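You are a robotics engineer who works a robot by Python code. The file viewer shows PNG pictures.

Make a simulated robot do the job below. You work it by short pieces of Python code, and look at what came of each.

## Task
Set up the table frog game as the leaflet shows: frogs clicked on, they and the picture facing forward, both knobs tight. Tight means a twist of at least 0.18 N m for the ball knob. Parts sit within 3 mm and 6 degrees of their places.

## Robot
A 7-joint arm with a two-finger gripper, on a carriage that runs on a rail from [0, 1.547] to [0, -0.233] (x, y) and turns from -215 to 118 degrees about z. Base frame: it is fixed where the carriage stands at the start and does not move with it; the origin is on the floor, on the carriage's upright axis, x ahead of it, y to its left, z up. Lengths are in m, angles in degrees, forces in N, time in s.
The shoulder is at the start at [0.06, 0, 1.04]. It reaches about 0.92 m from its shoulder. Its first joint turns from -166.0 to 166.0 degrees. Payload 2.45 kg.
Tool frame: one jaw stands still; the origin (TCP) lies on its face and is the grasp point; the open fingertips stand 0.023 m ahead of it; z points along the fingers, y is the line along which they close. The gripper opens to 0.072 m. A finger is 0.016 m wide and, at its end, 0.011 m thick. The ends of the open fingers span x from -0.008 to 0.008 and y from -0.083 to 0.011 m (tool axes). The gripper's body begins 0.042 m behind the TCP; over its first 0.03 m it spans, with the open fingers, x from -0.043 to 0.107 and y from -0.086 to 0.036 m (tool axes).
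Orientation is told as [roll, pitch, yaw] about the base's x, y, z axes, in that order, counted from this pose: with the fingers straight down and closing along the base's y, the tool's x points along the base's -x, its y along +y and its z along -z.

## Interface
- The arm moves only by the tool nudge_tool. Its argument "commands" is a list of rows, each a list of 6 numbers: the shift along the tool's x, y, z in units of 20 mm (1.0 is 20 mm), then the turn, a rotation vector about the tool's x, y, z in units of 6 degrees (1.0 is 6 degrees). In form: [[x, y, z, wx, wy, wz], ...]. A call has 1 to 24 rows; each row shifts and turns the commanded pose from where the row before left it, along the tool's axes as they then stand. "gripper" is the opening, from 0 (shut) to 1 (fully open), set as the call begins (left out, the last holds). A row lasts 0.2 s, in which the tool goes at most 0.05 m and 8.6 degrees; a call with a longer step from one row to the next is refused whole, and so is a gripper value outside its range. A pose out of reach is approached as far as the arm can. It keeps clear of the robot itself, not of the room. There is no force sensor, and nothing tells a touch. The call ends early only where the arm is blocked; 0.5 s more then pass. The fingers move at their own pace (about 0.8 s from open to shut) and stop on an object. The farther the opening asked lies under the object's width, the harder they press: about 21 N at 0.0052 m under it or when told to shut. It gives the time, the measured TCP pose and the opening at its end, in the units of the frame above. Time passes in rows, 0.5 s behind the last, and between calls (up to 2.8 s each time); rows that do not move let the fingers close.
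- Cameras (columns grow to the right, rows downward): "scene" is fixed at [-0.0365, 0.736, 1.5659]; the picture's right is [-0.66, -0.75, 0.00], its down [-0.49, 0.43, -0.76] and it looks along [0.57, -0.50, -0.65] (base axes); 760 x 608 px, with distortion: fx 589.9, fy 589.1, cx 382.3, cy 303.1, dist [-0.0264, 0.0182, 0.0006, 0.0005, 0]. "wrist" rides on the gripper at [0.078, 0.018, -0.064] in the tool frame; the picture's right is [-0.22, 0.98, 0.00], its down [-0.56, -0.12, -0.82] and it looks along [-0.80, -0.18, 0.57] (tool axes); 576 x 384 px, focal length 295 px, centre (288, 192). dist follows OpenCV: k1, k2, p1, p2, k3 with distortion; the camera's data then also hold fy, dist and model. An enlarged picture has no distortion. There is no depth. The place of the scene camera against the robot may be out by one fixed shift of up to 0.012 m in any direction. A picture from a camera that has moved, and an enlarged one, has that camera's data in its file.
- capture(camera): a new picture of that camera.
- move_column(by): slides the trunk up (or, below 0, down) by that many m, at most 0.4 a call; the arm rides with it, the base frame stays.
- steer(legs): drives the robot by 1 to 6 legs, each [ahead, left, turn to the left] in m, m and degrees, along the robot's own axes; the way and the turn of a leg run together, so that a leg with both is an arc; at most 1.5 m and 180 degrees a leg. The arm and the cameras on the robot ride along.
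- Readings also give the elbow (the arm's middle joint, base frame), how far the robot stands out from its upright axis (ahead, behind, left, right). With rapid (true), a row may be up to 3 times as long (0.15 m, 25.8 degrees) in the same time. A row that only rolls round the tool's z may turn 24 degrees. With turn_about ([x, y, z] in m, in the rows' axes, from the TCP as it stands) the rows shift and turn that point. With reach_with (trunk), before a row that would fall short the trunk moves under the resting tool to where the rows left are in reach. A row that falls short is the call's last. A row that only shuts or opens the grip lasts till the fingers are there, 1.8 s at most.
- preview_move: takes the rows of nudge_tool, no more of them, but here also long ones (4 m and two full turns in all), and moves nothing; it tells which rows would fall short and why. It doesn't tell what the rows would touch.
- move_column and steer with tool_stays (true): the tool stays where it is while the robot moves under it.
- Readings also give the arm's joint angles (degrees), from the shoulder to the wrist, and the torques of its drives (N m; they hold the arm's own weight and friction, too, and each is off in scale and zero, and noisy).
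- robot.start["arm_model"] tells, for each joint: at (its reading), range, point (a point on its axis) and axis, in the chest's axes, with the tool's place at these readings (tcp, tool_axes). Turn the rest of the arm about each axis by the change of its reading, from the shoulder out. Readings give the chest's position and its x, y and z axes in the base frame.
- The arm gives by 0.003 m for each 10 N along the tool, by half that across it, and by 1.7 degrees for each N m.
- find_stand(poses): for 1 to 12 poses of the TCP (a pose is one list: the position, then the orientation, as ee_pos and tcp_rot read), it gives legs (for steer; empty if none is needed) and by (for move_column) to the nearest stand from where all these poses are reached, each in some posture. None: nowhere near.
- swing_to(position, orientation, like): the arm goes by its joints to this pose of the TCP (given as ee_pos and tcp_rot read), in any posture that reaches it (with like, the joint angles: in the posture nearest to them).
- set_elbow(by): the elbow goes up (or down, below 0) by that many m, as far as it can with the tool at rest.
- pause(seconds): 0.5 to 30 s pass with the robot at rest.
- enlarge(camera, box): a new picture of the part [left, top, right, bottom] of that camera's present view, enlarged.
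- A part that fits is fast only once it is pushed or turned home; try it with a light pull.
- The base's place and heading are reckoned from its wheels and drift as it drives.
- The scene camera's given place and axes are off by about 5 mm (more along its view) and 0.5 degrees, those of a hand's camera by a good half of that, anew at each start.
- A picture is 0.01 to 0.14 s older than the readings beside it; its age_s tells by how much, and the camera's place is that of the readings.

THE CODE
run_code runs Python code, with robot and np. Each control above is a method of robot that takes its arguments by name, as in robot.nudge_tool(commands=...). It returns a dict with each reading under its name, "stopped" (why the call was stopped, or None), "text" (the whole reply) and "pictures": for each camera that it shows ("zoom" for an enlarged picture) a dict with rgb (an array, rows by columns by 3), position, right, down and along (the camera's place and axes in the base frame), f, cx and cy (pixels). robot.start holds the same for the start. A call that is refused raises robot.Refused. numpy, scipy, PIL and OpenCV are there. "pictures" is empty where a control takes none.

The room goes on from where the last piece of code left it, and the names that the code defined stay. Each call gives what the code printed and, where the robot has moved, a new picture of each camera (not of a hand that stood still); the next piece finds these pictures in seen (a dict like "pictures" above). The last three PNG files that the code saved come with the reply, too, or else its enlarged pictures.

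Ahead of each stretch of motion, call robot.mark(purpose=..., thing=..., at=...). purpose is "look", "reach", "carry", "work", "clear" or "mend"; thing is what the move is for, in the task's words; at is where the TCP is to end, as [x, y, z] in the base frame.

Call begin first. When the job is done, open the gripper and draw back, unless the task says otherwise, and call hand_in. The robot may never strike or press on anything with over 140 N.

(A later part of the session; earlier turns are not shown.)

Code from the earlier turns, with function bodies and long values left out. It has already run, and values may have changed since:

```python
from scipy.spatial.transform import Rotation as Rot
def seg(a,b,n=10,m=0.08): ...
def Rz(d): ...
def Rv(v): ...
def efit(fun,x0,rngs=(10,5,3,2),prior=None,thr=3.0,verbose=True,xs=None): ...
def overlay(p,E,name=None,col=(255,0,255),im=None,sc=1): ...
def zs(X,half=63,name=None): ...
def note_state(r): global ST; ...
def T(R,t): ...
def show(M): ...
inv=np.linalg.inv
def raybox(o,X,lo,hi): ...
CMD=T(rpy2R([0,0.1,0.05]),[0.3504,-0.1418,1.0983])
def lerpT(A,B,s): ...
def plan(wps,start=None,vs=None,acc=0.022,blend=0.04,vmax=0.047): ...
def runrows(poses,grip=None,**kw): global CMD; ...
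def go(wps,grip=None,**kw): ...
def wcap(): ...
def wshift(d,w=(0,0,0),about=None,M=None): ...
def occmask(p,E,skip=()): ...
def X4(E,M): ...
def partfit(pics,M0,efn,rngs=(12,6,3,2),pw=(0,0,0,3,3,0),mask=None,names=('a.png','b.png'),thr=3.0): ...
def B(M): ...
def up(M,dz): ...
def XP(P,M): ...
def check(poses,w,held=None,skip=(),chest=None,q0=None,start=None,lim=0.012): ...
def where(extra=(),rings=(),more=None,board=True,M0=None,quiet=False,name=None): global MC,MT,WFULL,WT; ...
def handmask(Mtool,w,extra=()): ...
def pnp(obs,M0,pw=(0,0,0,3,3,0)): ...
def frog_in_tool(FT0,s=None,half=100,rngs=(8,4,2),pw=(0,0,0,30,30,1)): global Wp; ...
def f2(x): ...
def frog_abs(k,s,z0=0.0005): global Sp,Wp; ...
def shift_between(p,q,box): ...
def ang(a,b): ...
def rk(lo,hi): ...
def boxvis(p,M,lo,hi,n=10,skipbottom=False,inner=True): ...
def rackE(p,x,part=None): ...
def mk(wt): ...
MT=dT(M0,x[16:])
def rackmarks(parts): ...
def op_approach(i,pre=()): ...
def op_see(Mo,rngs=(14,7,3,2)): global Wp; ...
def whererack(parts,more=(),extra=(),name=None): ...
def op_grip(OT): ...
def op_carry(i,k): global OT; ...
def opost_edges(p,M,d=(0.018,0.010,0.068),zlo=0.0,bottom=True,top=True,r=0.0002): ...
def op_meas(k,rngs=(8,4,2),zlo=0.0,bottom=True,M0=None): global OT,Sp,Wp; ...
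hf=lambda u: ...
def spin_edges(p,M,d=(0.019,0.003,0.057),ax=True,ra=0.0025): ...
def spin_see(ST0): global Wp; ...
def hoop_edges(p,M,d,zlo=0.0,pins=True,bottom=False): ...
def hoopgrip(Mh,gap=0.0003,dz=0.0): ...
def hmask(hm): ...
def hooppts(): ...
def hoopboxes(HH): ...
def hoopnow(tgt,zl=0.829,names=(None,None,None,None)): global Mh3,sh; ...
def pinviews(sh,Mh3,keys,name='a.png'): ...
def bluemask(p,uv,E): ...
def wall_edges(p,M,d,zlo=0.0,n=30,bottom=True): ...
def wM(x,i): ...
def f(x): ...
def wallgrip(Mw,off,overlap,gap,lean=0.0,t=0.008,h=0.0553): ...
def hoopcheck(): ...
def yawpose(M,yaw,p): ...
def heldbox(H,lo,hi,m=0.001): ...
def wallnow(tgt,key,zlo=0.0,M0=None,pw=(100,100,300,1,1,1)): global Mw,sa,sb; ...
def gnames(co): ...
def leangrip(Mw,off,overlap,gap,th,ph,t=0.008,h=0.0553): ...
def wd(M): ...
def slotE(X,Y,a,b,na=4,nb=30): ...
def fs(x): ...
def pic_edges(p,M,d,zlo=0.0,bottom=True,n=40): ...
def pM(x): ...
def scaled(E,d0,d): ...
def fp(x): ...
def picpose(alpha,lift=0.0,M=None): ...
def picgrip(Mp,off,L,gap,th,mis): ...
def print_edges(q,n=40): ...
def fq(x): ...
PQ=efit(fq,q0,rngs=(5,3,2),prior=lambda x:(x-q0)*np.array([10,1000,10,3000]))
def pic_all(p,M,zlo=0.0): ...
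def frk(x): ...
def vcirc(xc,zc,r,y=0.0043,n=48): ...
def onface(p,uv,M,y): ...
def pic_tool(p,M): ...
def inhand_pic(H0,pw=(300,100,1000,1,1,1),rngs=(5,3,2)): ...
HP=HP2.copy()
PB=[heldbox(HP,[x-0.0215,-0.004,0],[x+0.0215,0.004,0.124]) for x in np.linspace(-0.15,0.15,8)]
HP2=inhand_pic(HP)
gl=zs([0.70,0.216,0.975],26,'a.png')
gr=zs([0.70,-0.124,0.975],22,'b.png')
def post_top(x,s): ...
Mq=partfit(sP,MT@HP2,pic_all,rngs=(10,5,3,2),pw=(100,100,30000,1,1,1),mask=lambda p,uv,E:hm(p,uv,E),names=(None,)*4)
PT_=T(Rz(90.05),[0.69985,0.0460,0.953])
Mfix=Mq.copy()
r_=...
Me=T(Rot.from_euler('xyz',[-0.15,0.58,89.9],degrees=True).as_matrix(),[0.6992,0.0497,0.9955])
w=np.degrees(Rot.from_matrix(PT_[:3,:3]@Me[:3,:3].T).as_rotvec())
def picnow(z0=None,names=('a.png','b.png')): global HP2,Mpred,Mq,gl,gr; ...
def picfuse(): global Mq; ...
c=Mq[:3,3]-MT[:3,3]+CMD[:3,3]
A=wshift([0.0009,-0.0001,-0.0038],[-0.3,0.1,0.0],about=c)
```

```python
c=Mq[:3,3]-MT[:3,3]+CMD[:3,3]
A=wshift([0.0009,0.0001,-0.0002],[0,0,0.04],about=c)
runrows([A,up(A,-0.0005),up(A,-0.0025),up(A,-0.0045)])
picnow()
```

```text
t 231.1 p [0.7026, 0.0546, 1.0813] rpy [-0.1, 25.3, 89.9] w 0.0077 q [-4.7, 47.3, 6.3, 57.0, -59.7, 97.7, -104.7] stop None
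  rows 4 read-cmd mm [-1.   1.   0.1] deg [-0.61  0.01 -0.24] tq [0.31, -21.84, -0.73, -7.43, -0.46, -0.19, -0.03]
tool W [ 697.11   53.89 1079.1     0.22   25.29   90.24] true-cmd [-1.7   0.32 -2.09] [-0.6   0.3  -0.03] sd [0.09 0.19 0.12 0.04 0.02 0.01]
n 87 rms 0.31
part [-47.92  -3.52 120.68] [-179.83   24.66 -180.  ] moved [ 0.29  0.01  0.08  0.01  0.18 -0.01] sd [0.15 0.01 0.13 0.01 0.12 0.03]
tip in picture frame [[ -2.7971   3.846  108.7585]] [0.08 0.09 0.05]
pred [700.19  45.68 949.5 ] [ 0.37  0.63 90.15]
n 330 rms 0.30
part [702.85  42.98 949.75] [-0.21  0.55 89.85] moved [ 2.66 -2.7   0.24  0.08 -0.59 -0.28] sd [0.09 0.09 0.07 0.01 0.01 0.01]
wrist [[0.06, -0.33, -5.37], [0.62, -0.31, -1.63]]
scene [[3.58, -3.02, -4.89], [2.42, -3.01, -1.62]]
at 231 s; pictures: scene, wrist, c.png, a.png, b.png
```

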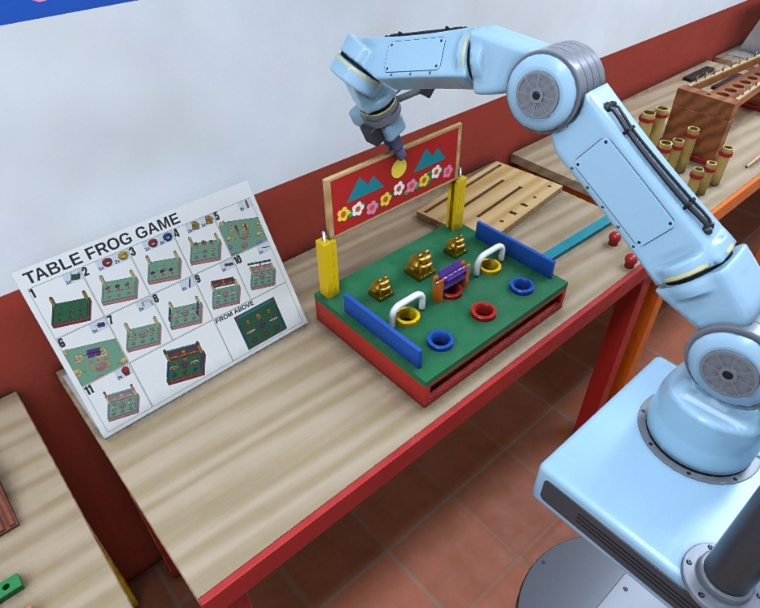

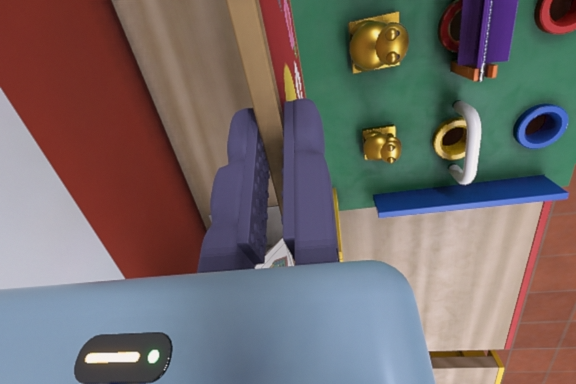

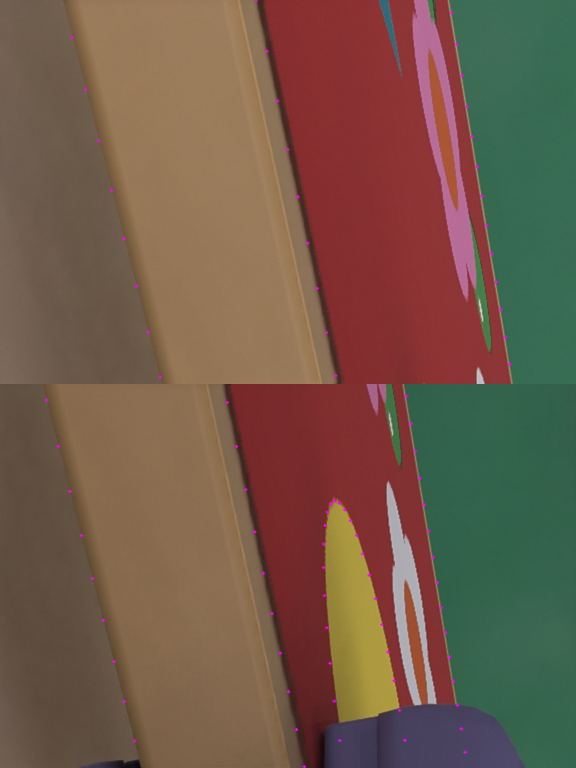

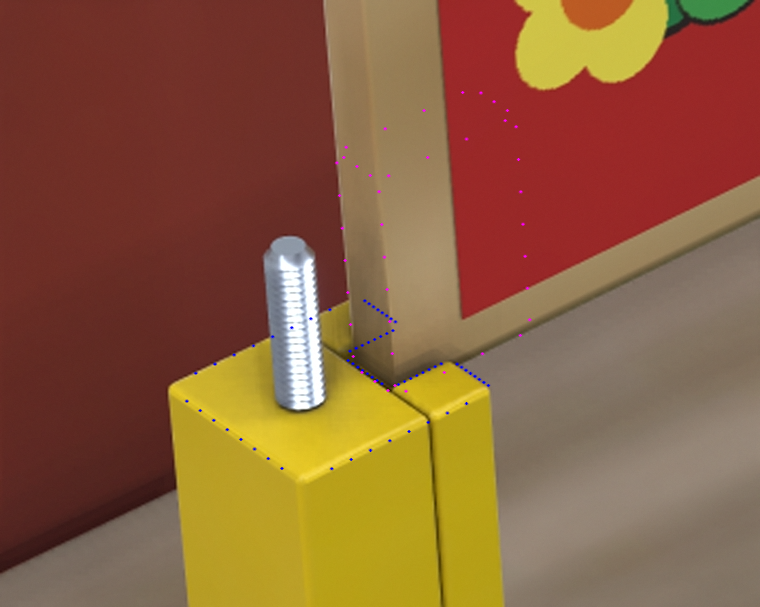

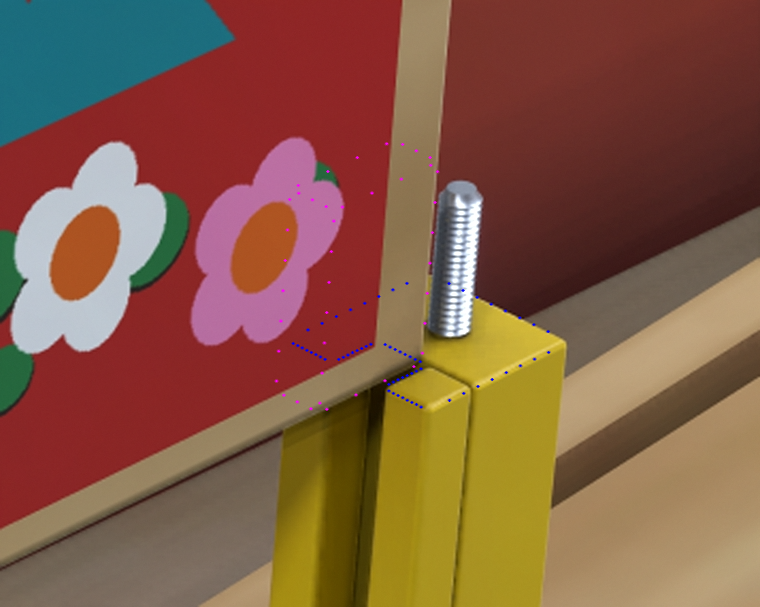

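```python
cR=zs([0.6975,-0.123,0.954],7);cL=zs([0.699,0.215,0.954],8)
def corner_fit(p,s,zc,M0):
    a=np.array([s*0.1704,0,0]);E=pic_all(p,M0);E=E[(abs(E[:,0]-a[0])<0.03)&(E[:,2]<0.04)]
    E=np.vstack([seg([s*0.1702,0.0038,0.002],[s*0.1702,0.0038,0.03],20) if s<0 else seg([s*0.1702,-0.0038,0.004],[s*0.1702,-0.0038,0.03],20),seg([s*0.16,0.0038,0.0002],[s*0.13,0.0038,0.0002],20)]+([seg([s*PQ[0],PQ[3],0.008],[s*PQ[0],PQ[3],0.03],15),seg([s*0.158,PQ[3],PQ[1]],[s*0.13,PQ[3],PQ[1]],15)] if True else []))
    def Mx(x):
        M=M0.copy();M[:3,3]+=np.r_[x,zc]-XP(a[None],M0)[0];return M
    x0=XP(a[None],M0)[0][:2]
    x=efit(lambda x:[(p,X4(E,Mx(x)))],x0,rngs=(16,8,4,2),verbose=False);return x,X4(E,Mx(x))
for zc in(0.9525,0.953,0.9535):
    x,E=corner_fit(gr,-1,zc,Mpred);print('right corner at z',zc,((x-[0.7000,-0.1244])*1000).round(2))
for zc in(0.9485,0.9495,0.9505):
    x,E2=corner_fit(gl,1,zc,Mpred);print('left corner at z',zc,((x-[0.6997,0.2164])*1000).round(2))
overlay(cR,post_top([0.7,-0.1252,0.953],-1),'b.png',col=(0,0,255),im=overlay(cR,E));overlay(cL,post_top([0.6997,0.2172,0.953],1),'a.png',col=(0,0,255),im=overlay(cL,E2))
```

```text
right corner at z 0.9525 [ 0.94 -1.75]
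right corner at z 0.953 [ 0.34 -1.05]
right corner at z 0.9535 [-0.26 -0.35]
left corner at z 0.9485 [ 2.52 -2.21]
left corner at z 0.9495 [ 1.33 -1.35]
left corner at z 0.9505 [ 0.13 -0.5 ]
at 231 s; pictures: b.png, a.png
```

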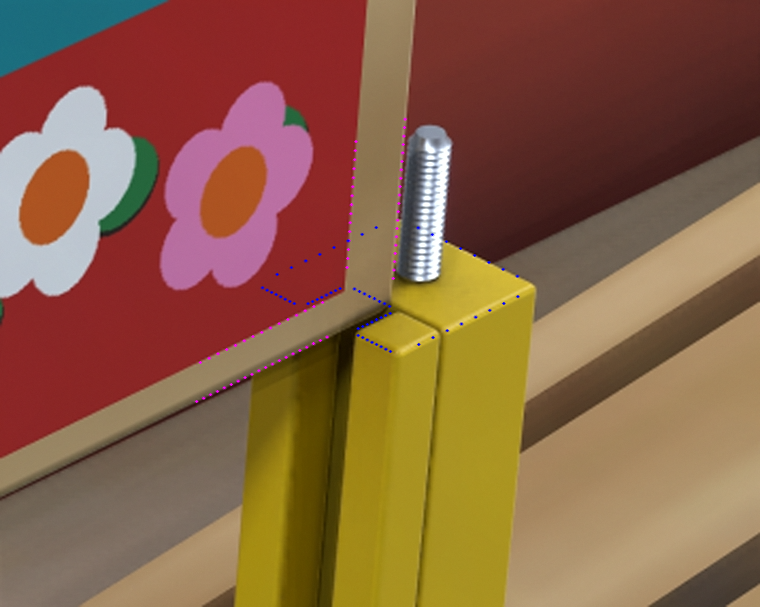

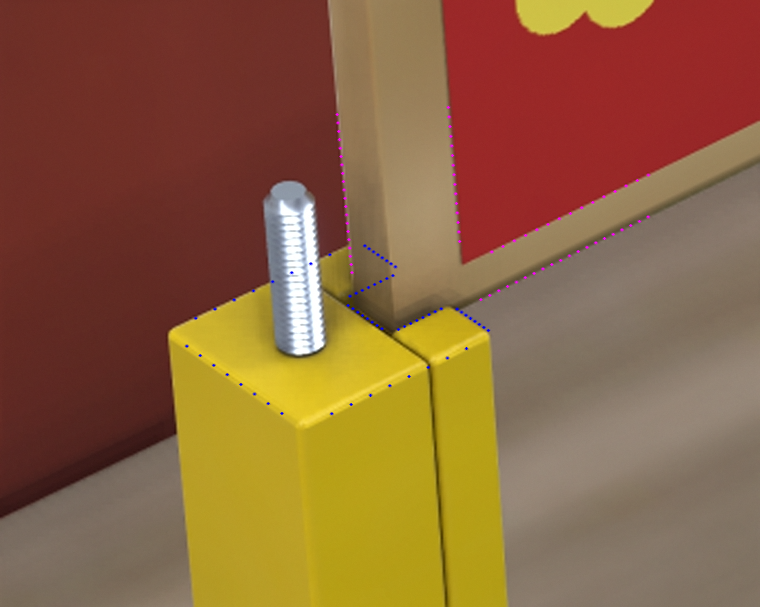

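```python
c=Mpred[:3,3]-MT[:3,3]+CMD[:3,3]
A=wshift([-0.0001,0.0009,0.0006],[0.1,0,-0.04],about=c)
A2=wshift([-0.0001,0.0010,-0.001],[0.2,0,-0.04],about=c)
runrows([A,A2,up(A2,-0.002),up(A2,-0.004)])
picnow()
```

```text
t 232.3 p [0.7014, 0.0559, 1.0781] rpy [-0.2, 25.2, 90.0] w 0.0077 q [-4.8, 47.4, 6.4, 57.5, -59.4, 97.0, -103.9] stop None
  rows 4 read-cmd mm [-2.1  1.8  1.9] deg [-0.71 -0.08 -0.06] tq [2.12, -21.19, -1.37, -6.85, -0.63, -0.49, 0.0]
tool W [ 697.08   56.65 1074.68    0.19   25.19   90.28] true-cmd [-1.63  2.53 -1.54] [-0.7   0.27  0.06] sd [0.09 0.19 0.12 0.04 0.02 0.01]
n 76 rms 0.39
part [-48.54  -3.54 121.93] [-179.75   24.75  179.86] moved [-0.62 -0.01  1.24 -0.08 -0.1  -0.18] sd [0.24 0.02 0.18 0.02 0.17 0.03]
tip in picture frame [[ -2.6533   4.1416 110.1426]] [ 0.22 -0.    0.18]
pred [700.26  48.69 943.67] [ 0.48  0.44 90.33]
n 198 rms 0.49
part [707.88  38.43 938.35] [ 0.56  1.24 89.31] moved [  7.61 -10.26  -5.32  -0.81   0.08  -1.02] sd [0.28 0.26 0.22 0.02 0.03 0.03]
wrist [[-0.41, 2.68, -10.63], [1.23, 2.7, -8.03]]
scene [[10.23, -7.63, -18.35], [5.82, -7.52, -10.94]]
at 232 s; pictures: scene, wrist, c.png, a.png, b.png
```

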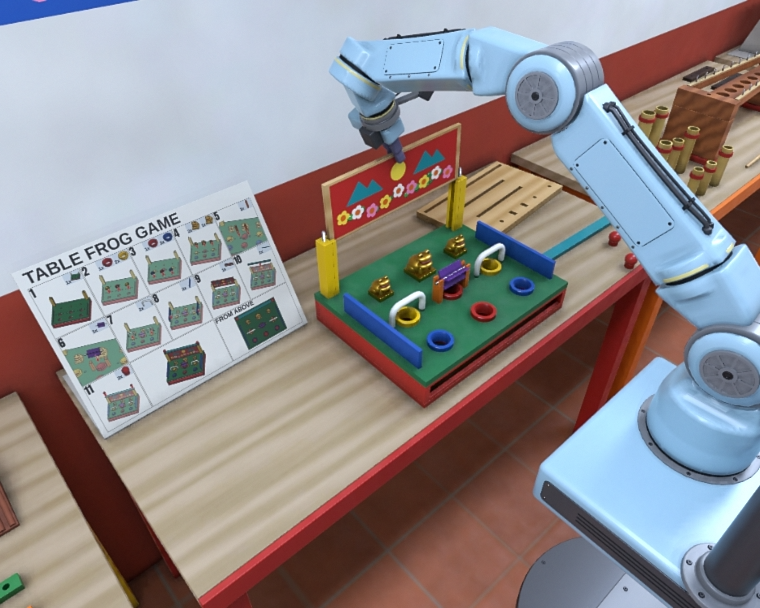

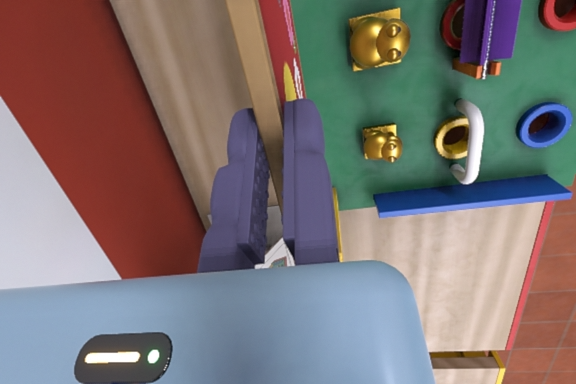

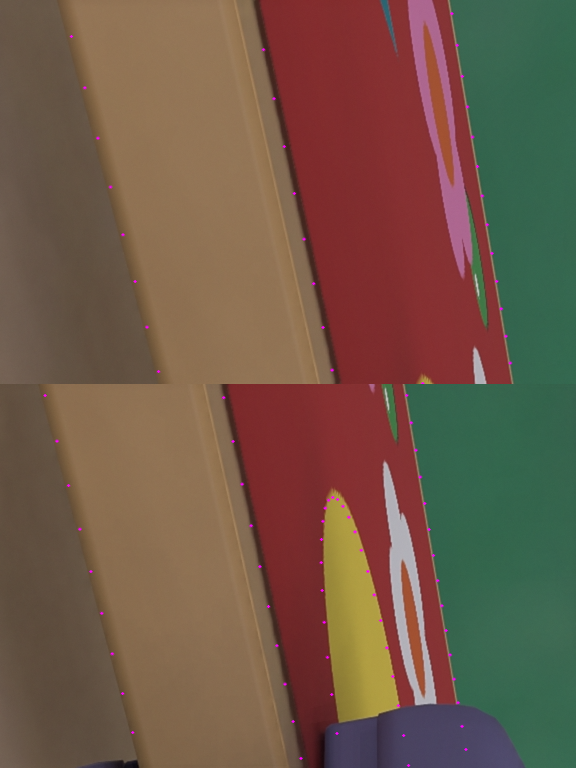

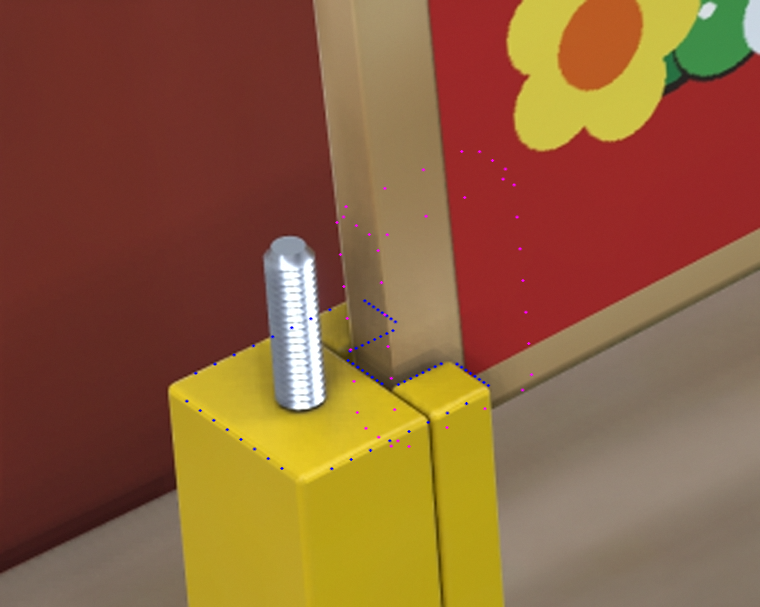

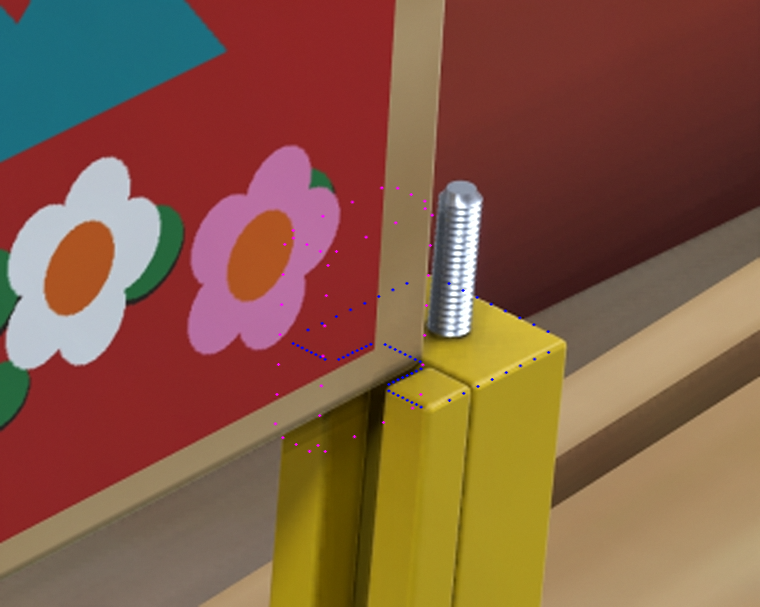

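```python
Hg=HP@T(np.eye(3),[0,0,0.116])@T(Rv([0,1.5,0]),[0,0,0])@T(np.eye(3),[0,0,-0.116])
HP2=inhand_pic(Hg,pw=(300,100,1000,1,0.3,1),rngs=(6,4,2))
Mpred=MT@HP2;print('pred',(Mpred[:3,3]*1000).round(2),Rot.from_matrix(Mpred[:3,:3]).as_euler('xyz',degrees=True).round(2))
def ends(M): return [((XP(np.array([[s*0.1704,0,0]]),M)[0]-XP(np.array([[s*0.1704,0,0]]),PT_)[0])*1000).round(2).tolist() for s in(1,-1)]
print(ends(Mpred))
Mq=partfit(picnow.sP,up(Mpred,0.002),pic_all,rngs=(10,5,3,2),pw=(20000,100,100,1,1,100),mask=picnow.pm,names=('a.png','b.png',None,None));print(ends(Mq))
```

```text
n 79 rms 0.35
part [-44.99  -3.7  122.02] [-179.86   23.03 -179.9 ] moved [ 0.36  0.03 -0.02 -0.03  0.22  0.04] sd [0.19 0.01 0.16 0.02 0.15 0.03]
tip in picture frame [[ -2.6642   3.8944 108.724 ]] [ 0.01  1.72 -0.04]
pred [700.45  45.43 945.1 ] [ 0.27  2.16 90.11]
[[0.42, -0.69, -14.32], [0.77, -0.45, -1.48]]
n 319 rms 0.42
part [700.44  45.29 947.34] [-0.41  1.83 90.07] moved [-0.   -0.14  0.24  0.33 -0.68 -0.01] sd [0.02 0.03 0.02 0.01 0.01 0.  ]
[[0.52, -0.79, -11.09], [0.66, -0.62, -0.23]]
at 232 s; pictures: c.png, a.png, b.png
```

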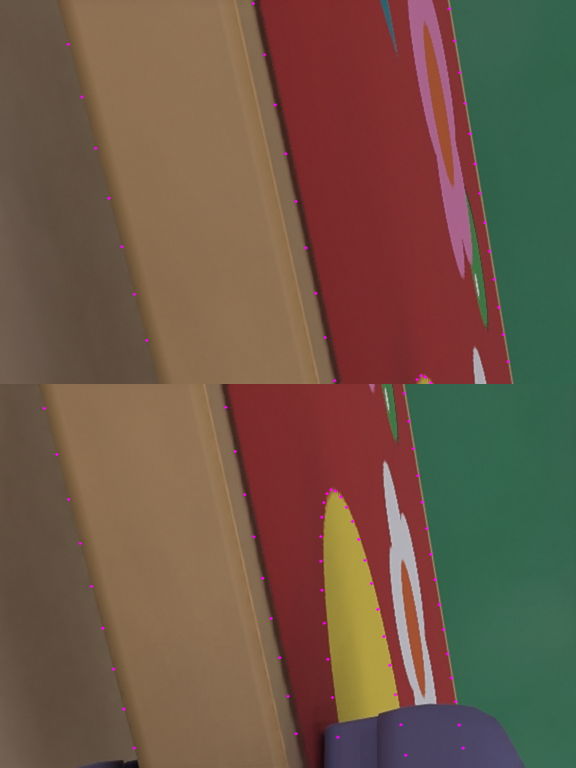

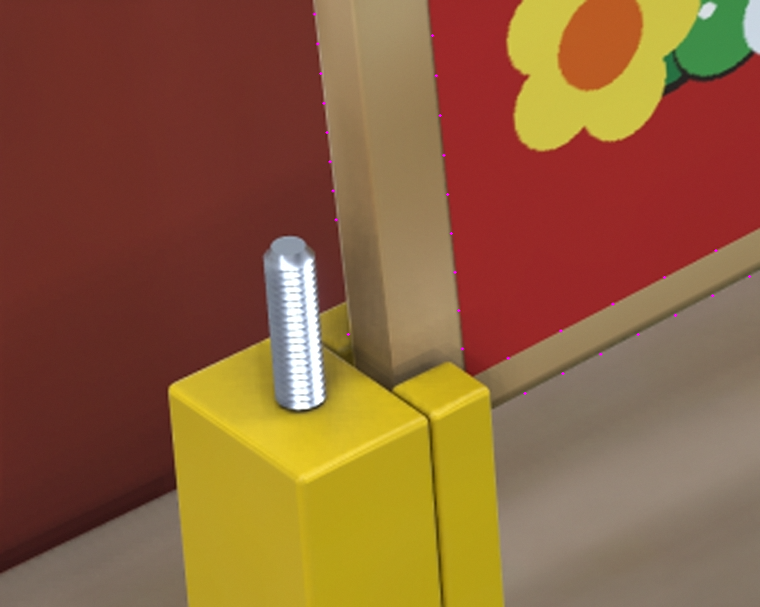

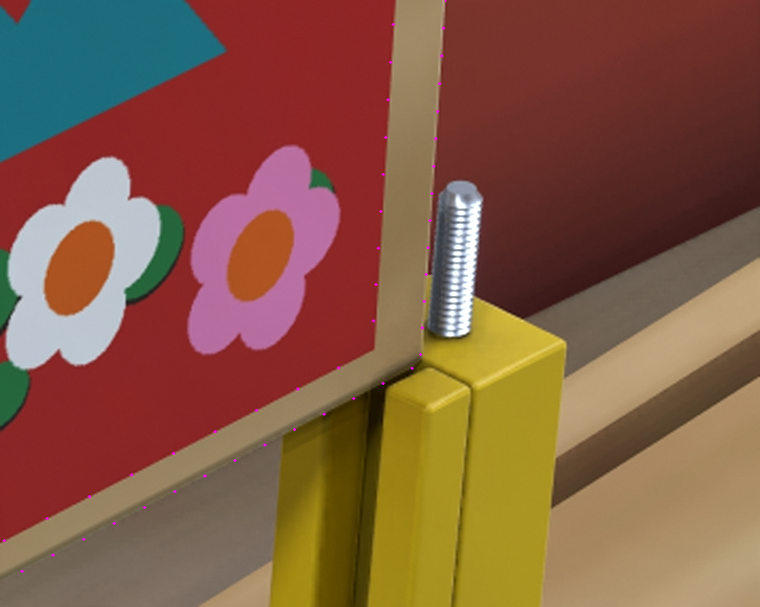

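```python
HPf=inv(MT)@Mq
def picdes(L,R,roll=0.0):
    a=XP(np.array([[0.1704,0,0]]),PT_)[0]+np.array(L)/1000;b=XP(np.array([[-0.1704,0,0]]),PT_)[0]+np.array(R)/1000
    x=(a-b)/np.linalg.norm(a-b);y=np.cross([0,0,1],x);y/=np.linalg.norm(y);z=np.cross(x,y)
    return T(np.c_[x,y,z]@Rv([roll,0,0]),(a+b)/2)
def piccmd(Md,dev0=(-1.8,-0.1,-3.6),rot0=(-0.25,0.3,-0.05)):
    Mt=Md@inv(HPf);return B(T(Rv(-np.array(rot0))@Mt[:3,:3],Mt[:3,3]-np.array(dev0)/1000))
A=piccmd(picdes([0,0.2,-4.5],[0,0.2,1.2],roll=-0.35));print(show(CMD),show(A))
robot.mark(purpose='mend',thing='picture',at=list(A[:3,3]))
runrows([lerpT(CMD,A,s) for s in(0.35,0.7,1.0)])
def picnow2(dz=0.002):
    global gl,gr,Mq,HP2,Mpred
    where(extra=PB,quiet=True);HP2=inhand_pic(HP2,pw=(300,100,1000,1,0.3,1),rngs=(6,4,2));Mpred=MT@HP2
    gl=zs([0.70,0.214,0.962],20);gr=zs([0.70,-0.121,0.962],17);zc=Mpred[2,3]+0.075
    sP=[gl,gr,zs([0.70,0.16,zc],50),zs([0.70,-0.07,zc],45)];hm=handmask(MT,ST['grip_width'])
    def pm(p,uv,E):
        ok=hm(p,uv,E)
        for lo,hi in(([0.686,0.208,0.829],[0.6955,0.237,0.954]),([0.686,0.2172,0.829],[0.714,0.237,0.954]),([0.696,0.222,0.95],[0.704,0.230,0.976]),([0.686,-0.145,0.829],[0.6955,-0.1155,0.954])):
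            ok&=~raybox(np.array(p['position']),E[:,:3],lo,hi)
        return ok&occmask(p,E,('postL','postR'))
    Mq=partfit(sP,up(Mpred,dz),pic_all,rngs=(10,5,3,2),pw=(20000,100,100,1,1,100),mask=pm,names=('a.png','b.png',None,None))
    print('wrist',ends(Mpred),'fused',ends(Mq))
picnow2()
```

```text
[ 703.51   54.12 1076.22   -0.11   24.49   90.09] [ 703.24   55.73 1082.44   -0.08   24.07   90.19]
t 233.3 p [0.7001, 0.0541, 1.0799] rpy [-0.1, 24.4, 89.9] w 0.0077 q [-4.4, 47.0, 6.7, 57.4, -58.9, 97.2, -104.6] stop None
  rows 3 read-cmd mm [-3.1 -1.6 -2.5] deg [-0.33 -0.02 -0.28] tq [-0.82, -23.76, -0.1, -8.08, -0.47, -0.34, -0.01]
tool W [ 696.4    54.3  1078.51    0.22   24.39   90.32] true-cmd [-2.04 -1.43 -3.94] [-0.32  0.27  0.  ] sd [0.09 0.2  0.12 0.05 0.02 0.01]
n 87 rms 0.32
part [-45.    -3.56 121.98] [-179.82   22.99 -179.94] moved [-0.01  0.15 -0.04 -0.03  0.04 -0.06] sd [0.16 0.01 0.14 0.02 0.13 0.03]
tip in picture frame [[ -2.7666   3.8549 108.6862]] [ 0.06  1.76 -0.  ]
n 322 rms 0.44
part [699.57  45.56 950.68] [-0.42  1.03 90.17] moved [ 0.02  0.64 -0.13  0.37 -0.77  0.  ] sd [0.02 0.03 0.02 0.01 0.02 0.  ]
wrist [[-0.69, -1.13, -8.34], [0.08, -1.03, -0.02]] fused [[-0.63, -0.47, -5.39], [0.06, -0.41, 0.76]]
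at 233 s; pictures: scene, wrist, c.png, a.png, b.png
```

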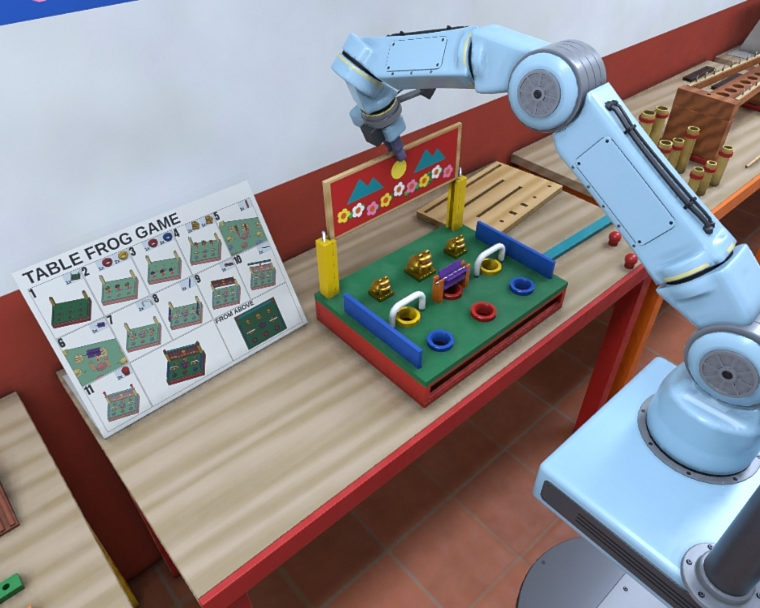

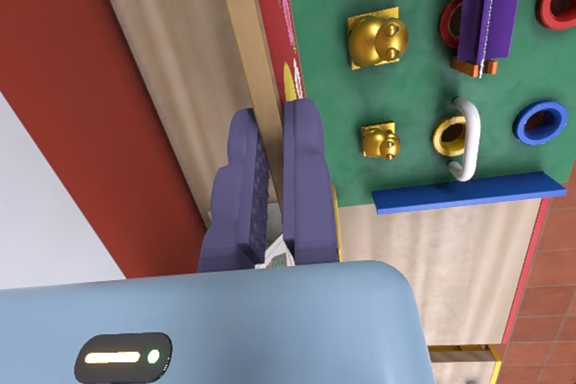

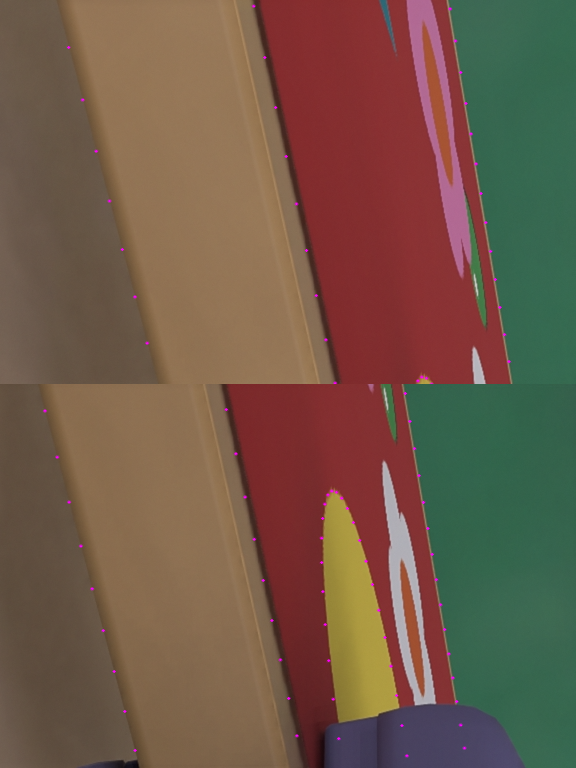

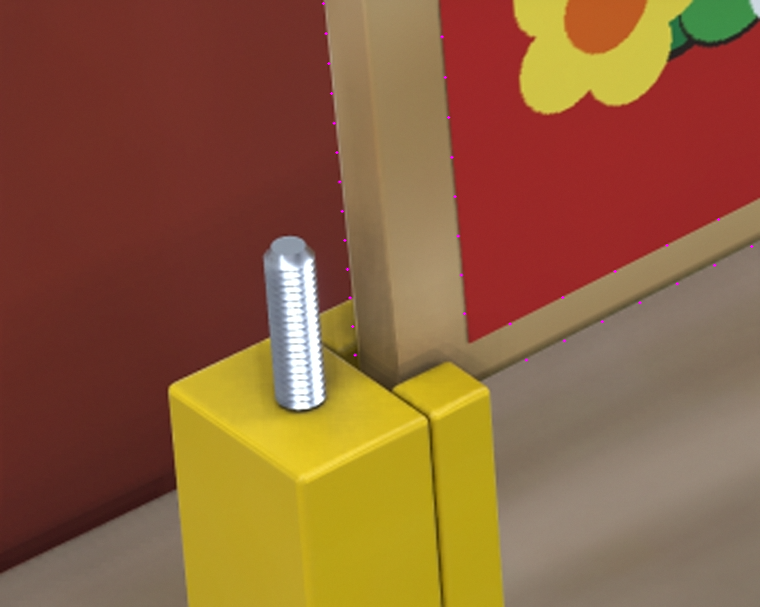

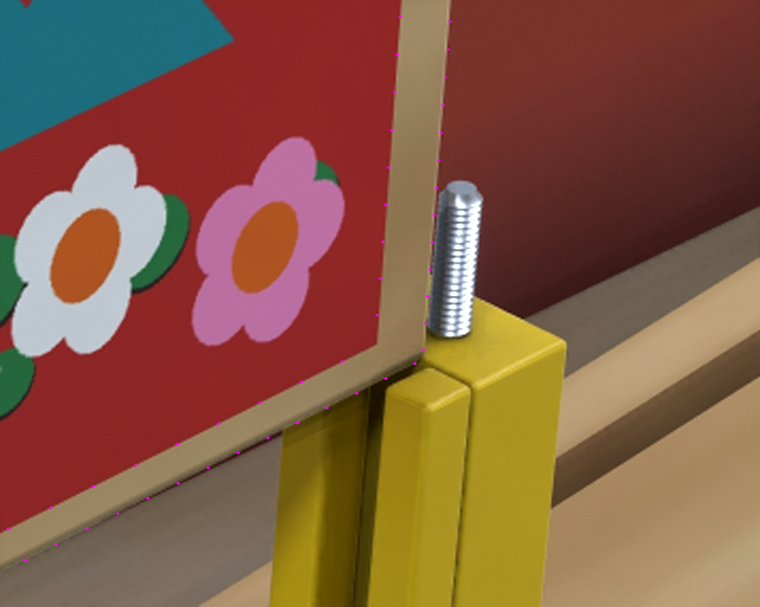

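```python
robot.mark(purpose='carry',thing='picture',at=[0.703,0.055,0.958])
cl=XP(np.array([[0.1704,0,0]]),Mq)[0]-MT[:3,3]+CMD[:3,3]
A=wshift([0.0001,0.0012,0.0002])
A2=wshift([0.0,0.0001,-0.0012],[0.15,0,0],about=cl,M=A);A3=wshift([0.0,0.0001,-0.0026],[0.3,0,0],about=cl,M=A)
runrows([A,A,A2,A3])
picnow2()
```

```text
t 234.3 p [0.7013, 0.0557, 1.0773] rpy [-0.1, 24.5, 89.9] w 0.0077 q [-4.5, 47.2, 6.7, 57.6, -58.8, 96.8, -104.1] stop None
  rows 4 read-cmd mm [-2.  -0.6 -1.9] deg [-0.73 -0.02 -0.28] tq [-0.57, -23.59, 0.39, -8.06, -0.39, -0.31, -0.01]
tool W [ 696.62   55.74 1075.39    0.18   24.4    90.3 ] true-cmd [-1.92 -0.61 -3.82] [-0.63  0.24 -0.  ] sd [0.09 0.21 0.13 0.05 0.02 0.01]
n 87 rms 0.33
part [-45.03  -3.56 122.01] [-179.82   23.   -179.95] moved [-0.03 -0.    0.03  0.   -0.01 -0.  ] sd [0.17 0.01 0.15 0.02 0.14 0.03]
tip in picture frame [[ -2.7677   3.8584 108.7239]] [0.06 1.75 0.  ]
n 314 rms 0.43
part [699.84  46.46 948.53] [-0.49  1.16 90.15] moved [-0.    0.11  0.87  0.24 -0.81 -0.01] sd [0.02 0.03 0.02 0.01 0.01 0.  ]
wrist [[-0.39, 0.29, -11.52], [0.37, 0.4, -3.16]] fused [[-0.31, 0.42, -7.92], [0.28, 0.49, -1.01]]
at 234 s; pictures: scene, wrist, c.png, a.png, b.png
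```

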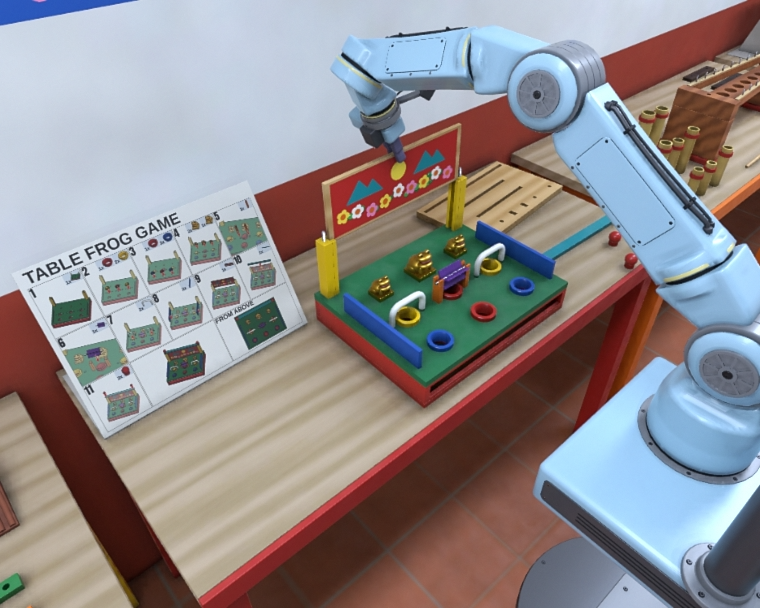

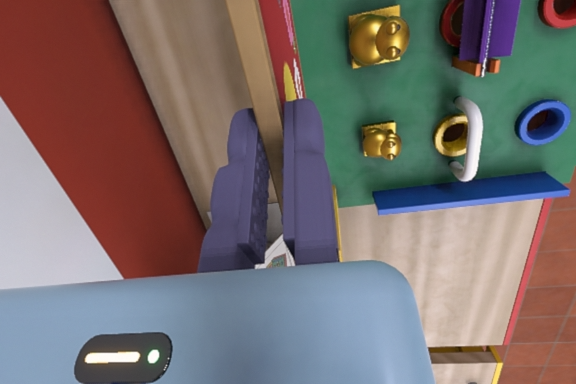

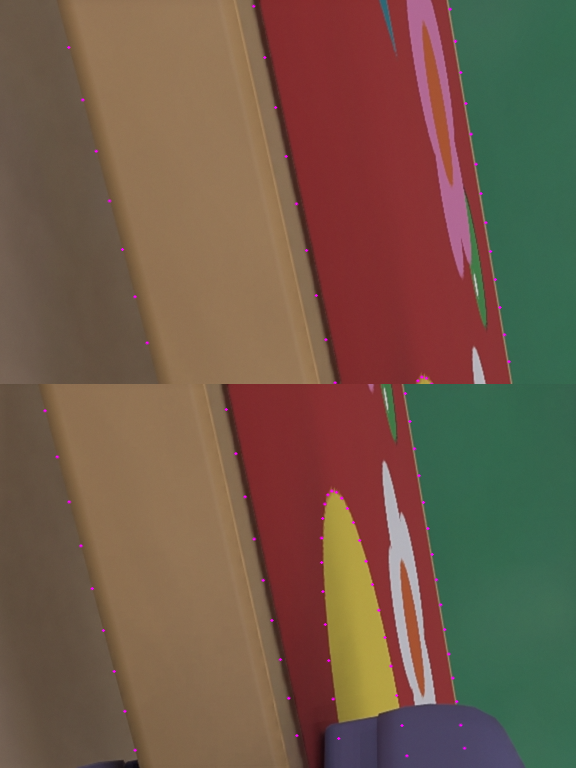

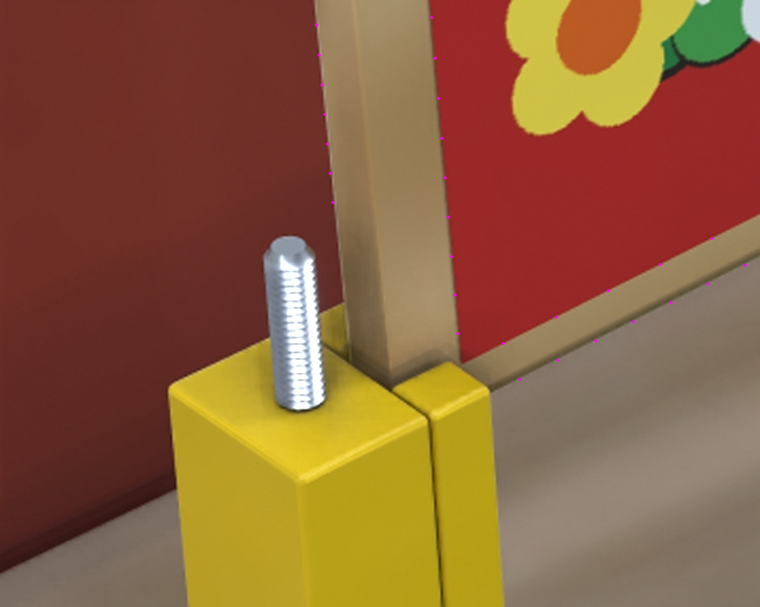

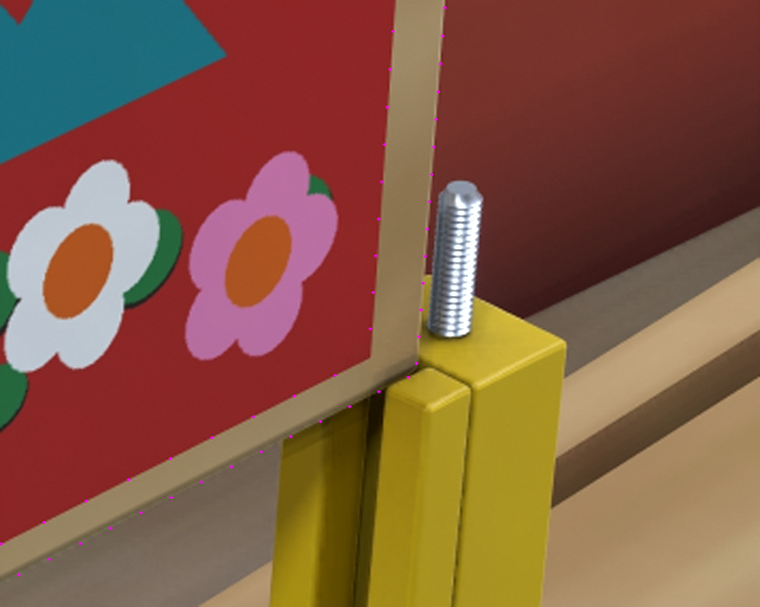

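```python
c=Mq[:3,3]-MT[:3,3]+CMD[:3,3]
K=[wshift([0,-0.0001*i,-dz],[r,0,0],about=c) for i,(dz,r) in enumerate(((0.002,0.1),(0.005,0.4),(0.009,0.75),(0.012,1.0)))]
runrows(K)
picnow2()
```

```text
t 235.6 p [0.7016, 0.0533, 1.0675] rpy [-0.2, 23.2, 89.8] w 0.0077 q [-3.6, 47.4, 7.6, 59.2, -57.5, 94.4, -102.6] stop None
  rows 4 read-cmd mm [-1.7 -0.5  0.2] deg [-0.43 -0.11 -0.34] tq [-1.08, -23.42, 0.29, -8.41, -0.42, -0.17, -0.02]
tool W [ 696.84   52.85 1063.97    0.07   23.17   90.19] true-cmd [-1.69 -0.98 -3.37] [-0.4   0.14 -0.06] sd [0.1  0.2  0.14 0.05 0.02 0.01]
n 88 rms 0.39
part [-45.28  -3.45 122.  ] [-179.76   23.16 -179.96] moved [-0.24  0.12 -0.01 -0.06 -0.16 -0.03] sd [0.21 0.02 0.18 0.02 0.17 0.04]
tip in picture frame [[ -2.7012   3.8673 108.816 ]] [0.13 1.6  0.01]
n 302 rms 0.44
part [700.15  46.53 936.4 ] [-0.56 -0.   90.11] moved [-0.01  0.06  0.4   0.02 -0.84 -0.01] sd [0.02 0.03 0.02 0.01 0.02 0.  ]
wrist [[0.09, 0.47, -19.06], [0.54, 0.47, -18.95]] fused [[0.11, 0.53, -16.6], [0.49, 0.53, -16.61]]
at 236 s; pictures: scene, wrist, c.png, a.png, b.png
```

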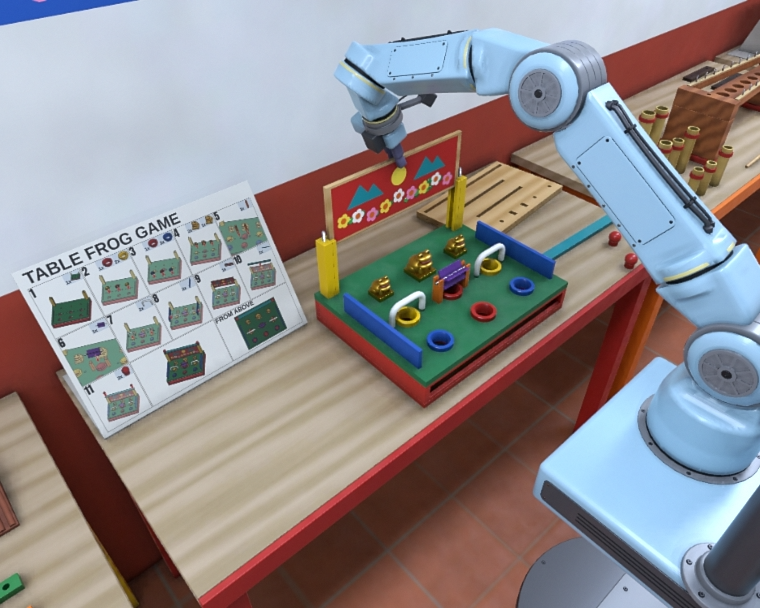

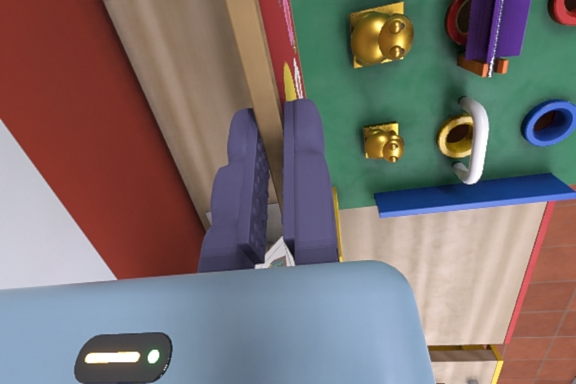

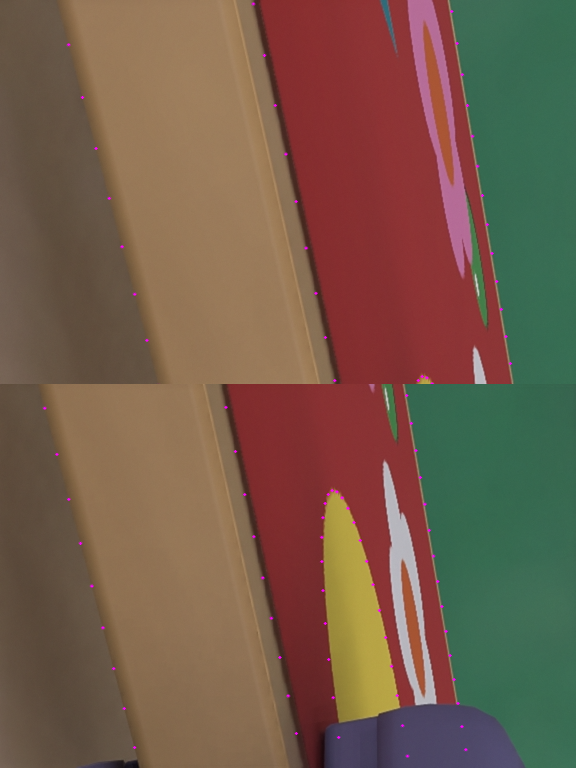

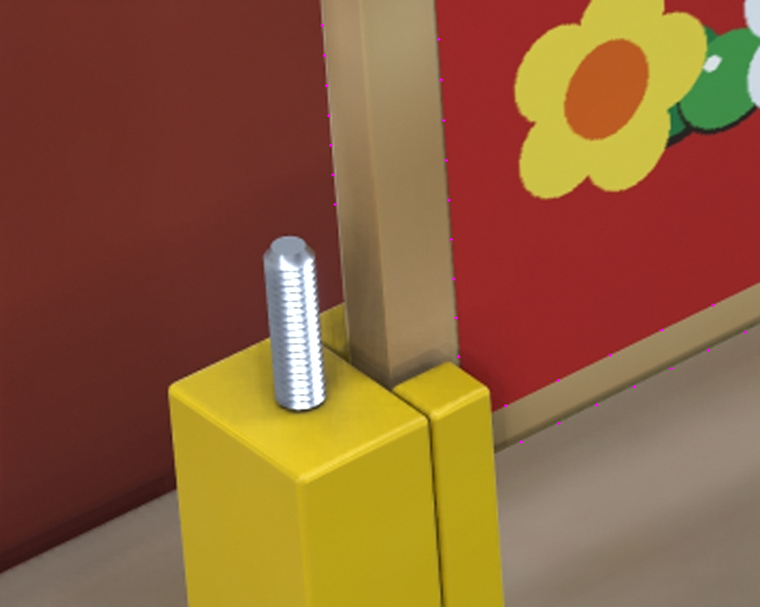

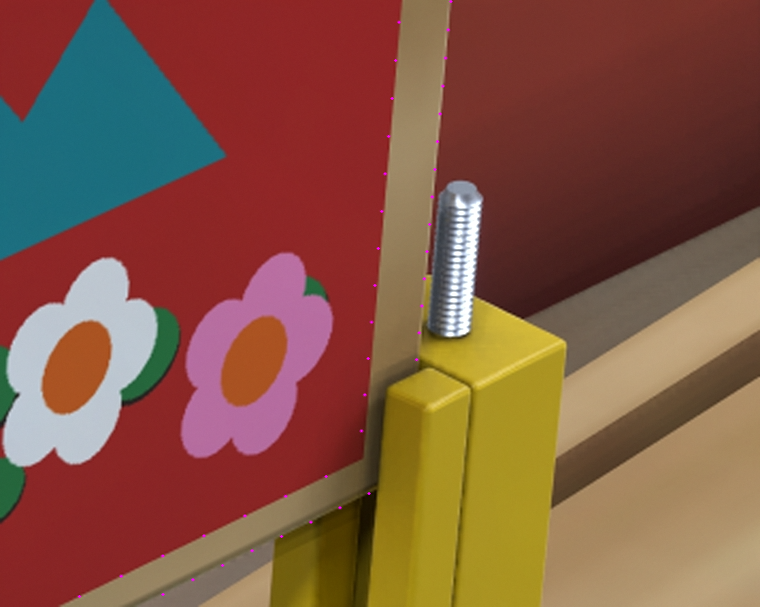

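```python
A=wshift([-0.0002,-0.0003,-0.103])
m=check(plan([A],vs=[0.013]),0.008,lim=0.03)
go([A],vs=[0.013])
picnow2()
sb=zs([0.70,0.046,0.89],90,'c.png')
```

```text
9 rows; ik err 0.0000 q end [ -2.  53.  10.  67. -56.  81. -90.] min q4 59 min|q6| 81 q7 range -102.0 -90.0
  close: []
t 237.7 p [0.7018, 0.054, 0.9648] rpy [-0.2, 23.3, 89.9] w 0.0077 q [-2.8, 52.7, 8.4, 66.9, -55.2, 80.0, -90.2] stop None
  rows 9 read-cmd mm [-1.3  0.5  0.5] deg [-0.53 -0.11 -0.24] tq [0.32, -23.54, 0.27, -8.38, -0.47, -0.81, -0.04]
tool W [696.51  53.43 963.9   -0.25  23.4   89.99] true-cmd [-1.83 -0.1  -0.44] [-0.62 -0.15 -0.13] sd [0.12 0.1  0.13 0.04 0.05 0.02]
n 89 rms 0.35
part [-45.05  -3.26 122.11] [-179.69   23.   -179.98] moved [ 0.22  0.18  0.11 -0.07  0.16 -0.05] sd [0.18 0.01 0.16 0.02 0.15 0.03]
tip in picture frame [[ -2.746    3.8417 108.8199]] [0.21 1.75 0.03]
n 237 rms 0.42
part [700.31  46.79 834.12] [-0.34  0.04 90.07] moved [ 0.01  0.5  -1.83  0.36 -0.41 -0.  ] sd [0.02 0.06 0.04 0.01 0.02 0.  ]
wrist [[0.38, 0.29, -120.23], [0.53, 0.3, -117.87]] fused [[0.4, 0.79, -118.99], [0.53, 0.8, -118.77]]
at 238 s; pictures: scene, wrist, a.png, b.png, c.png
```

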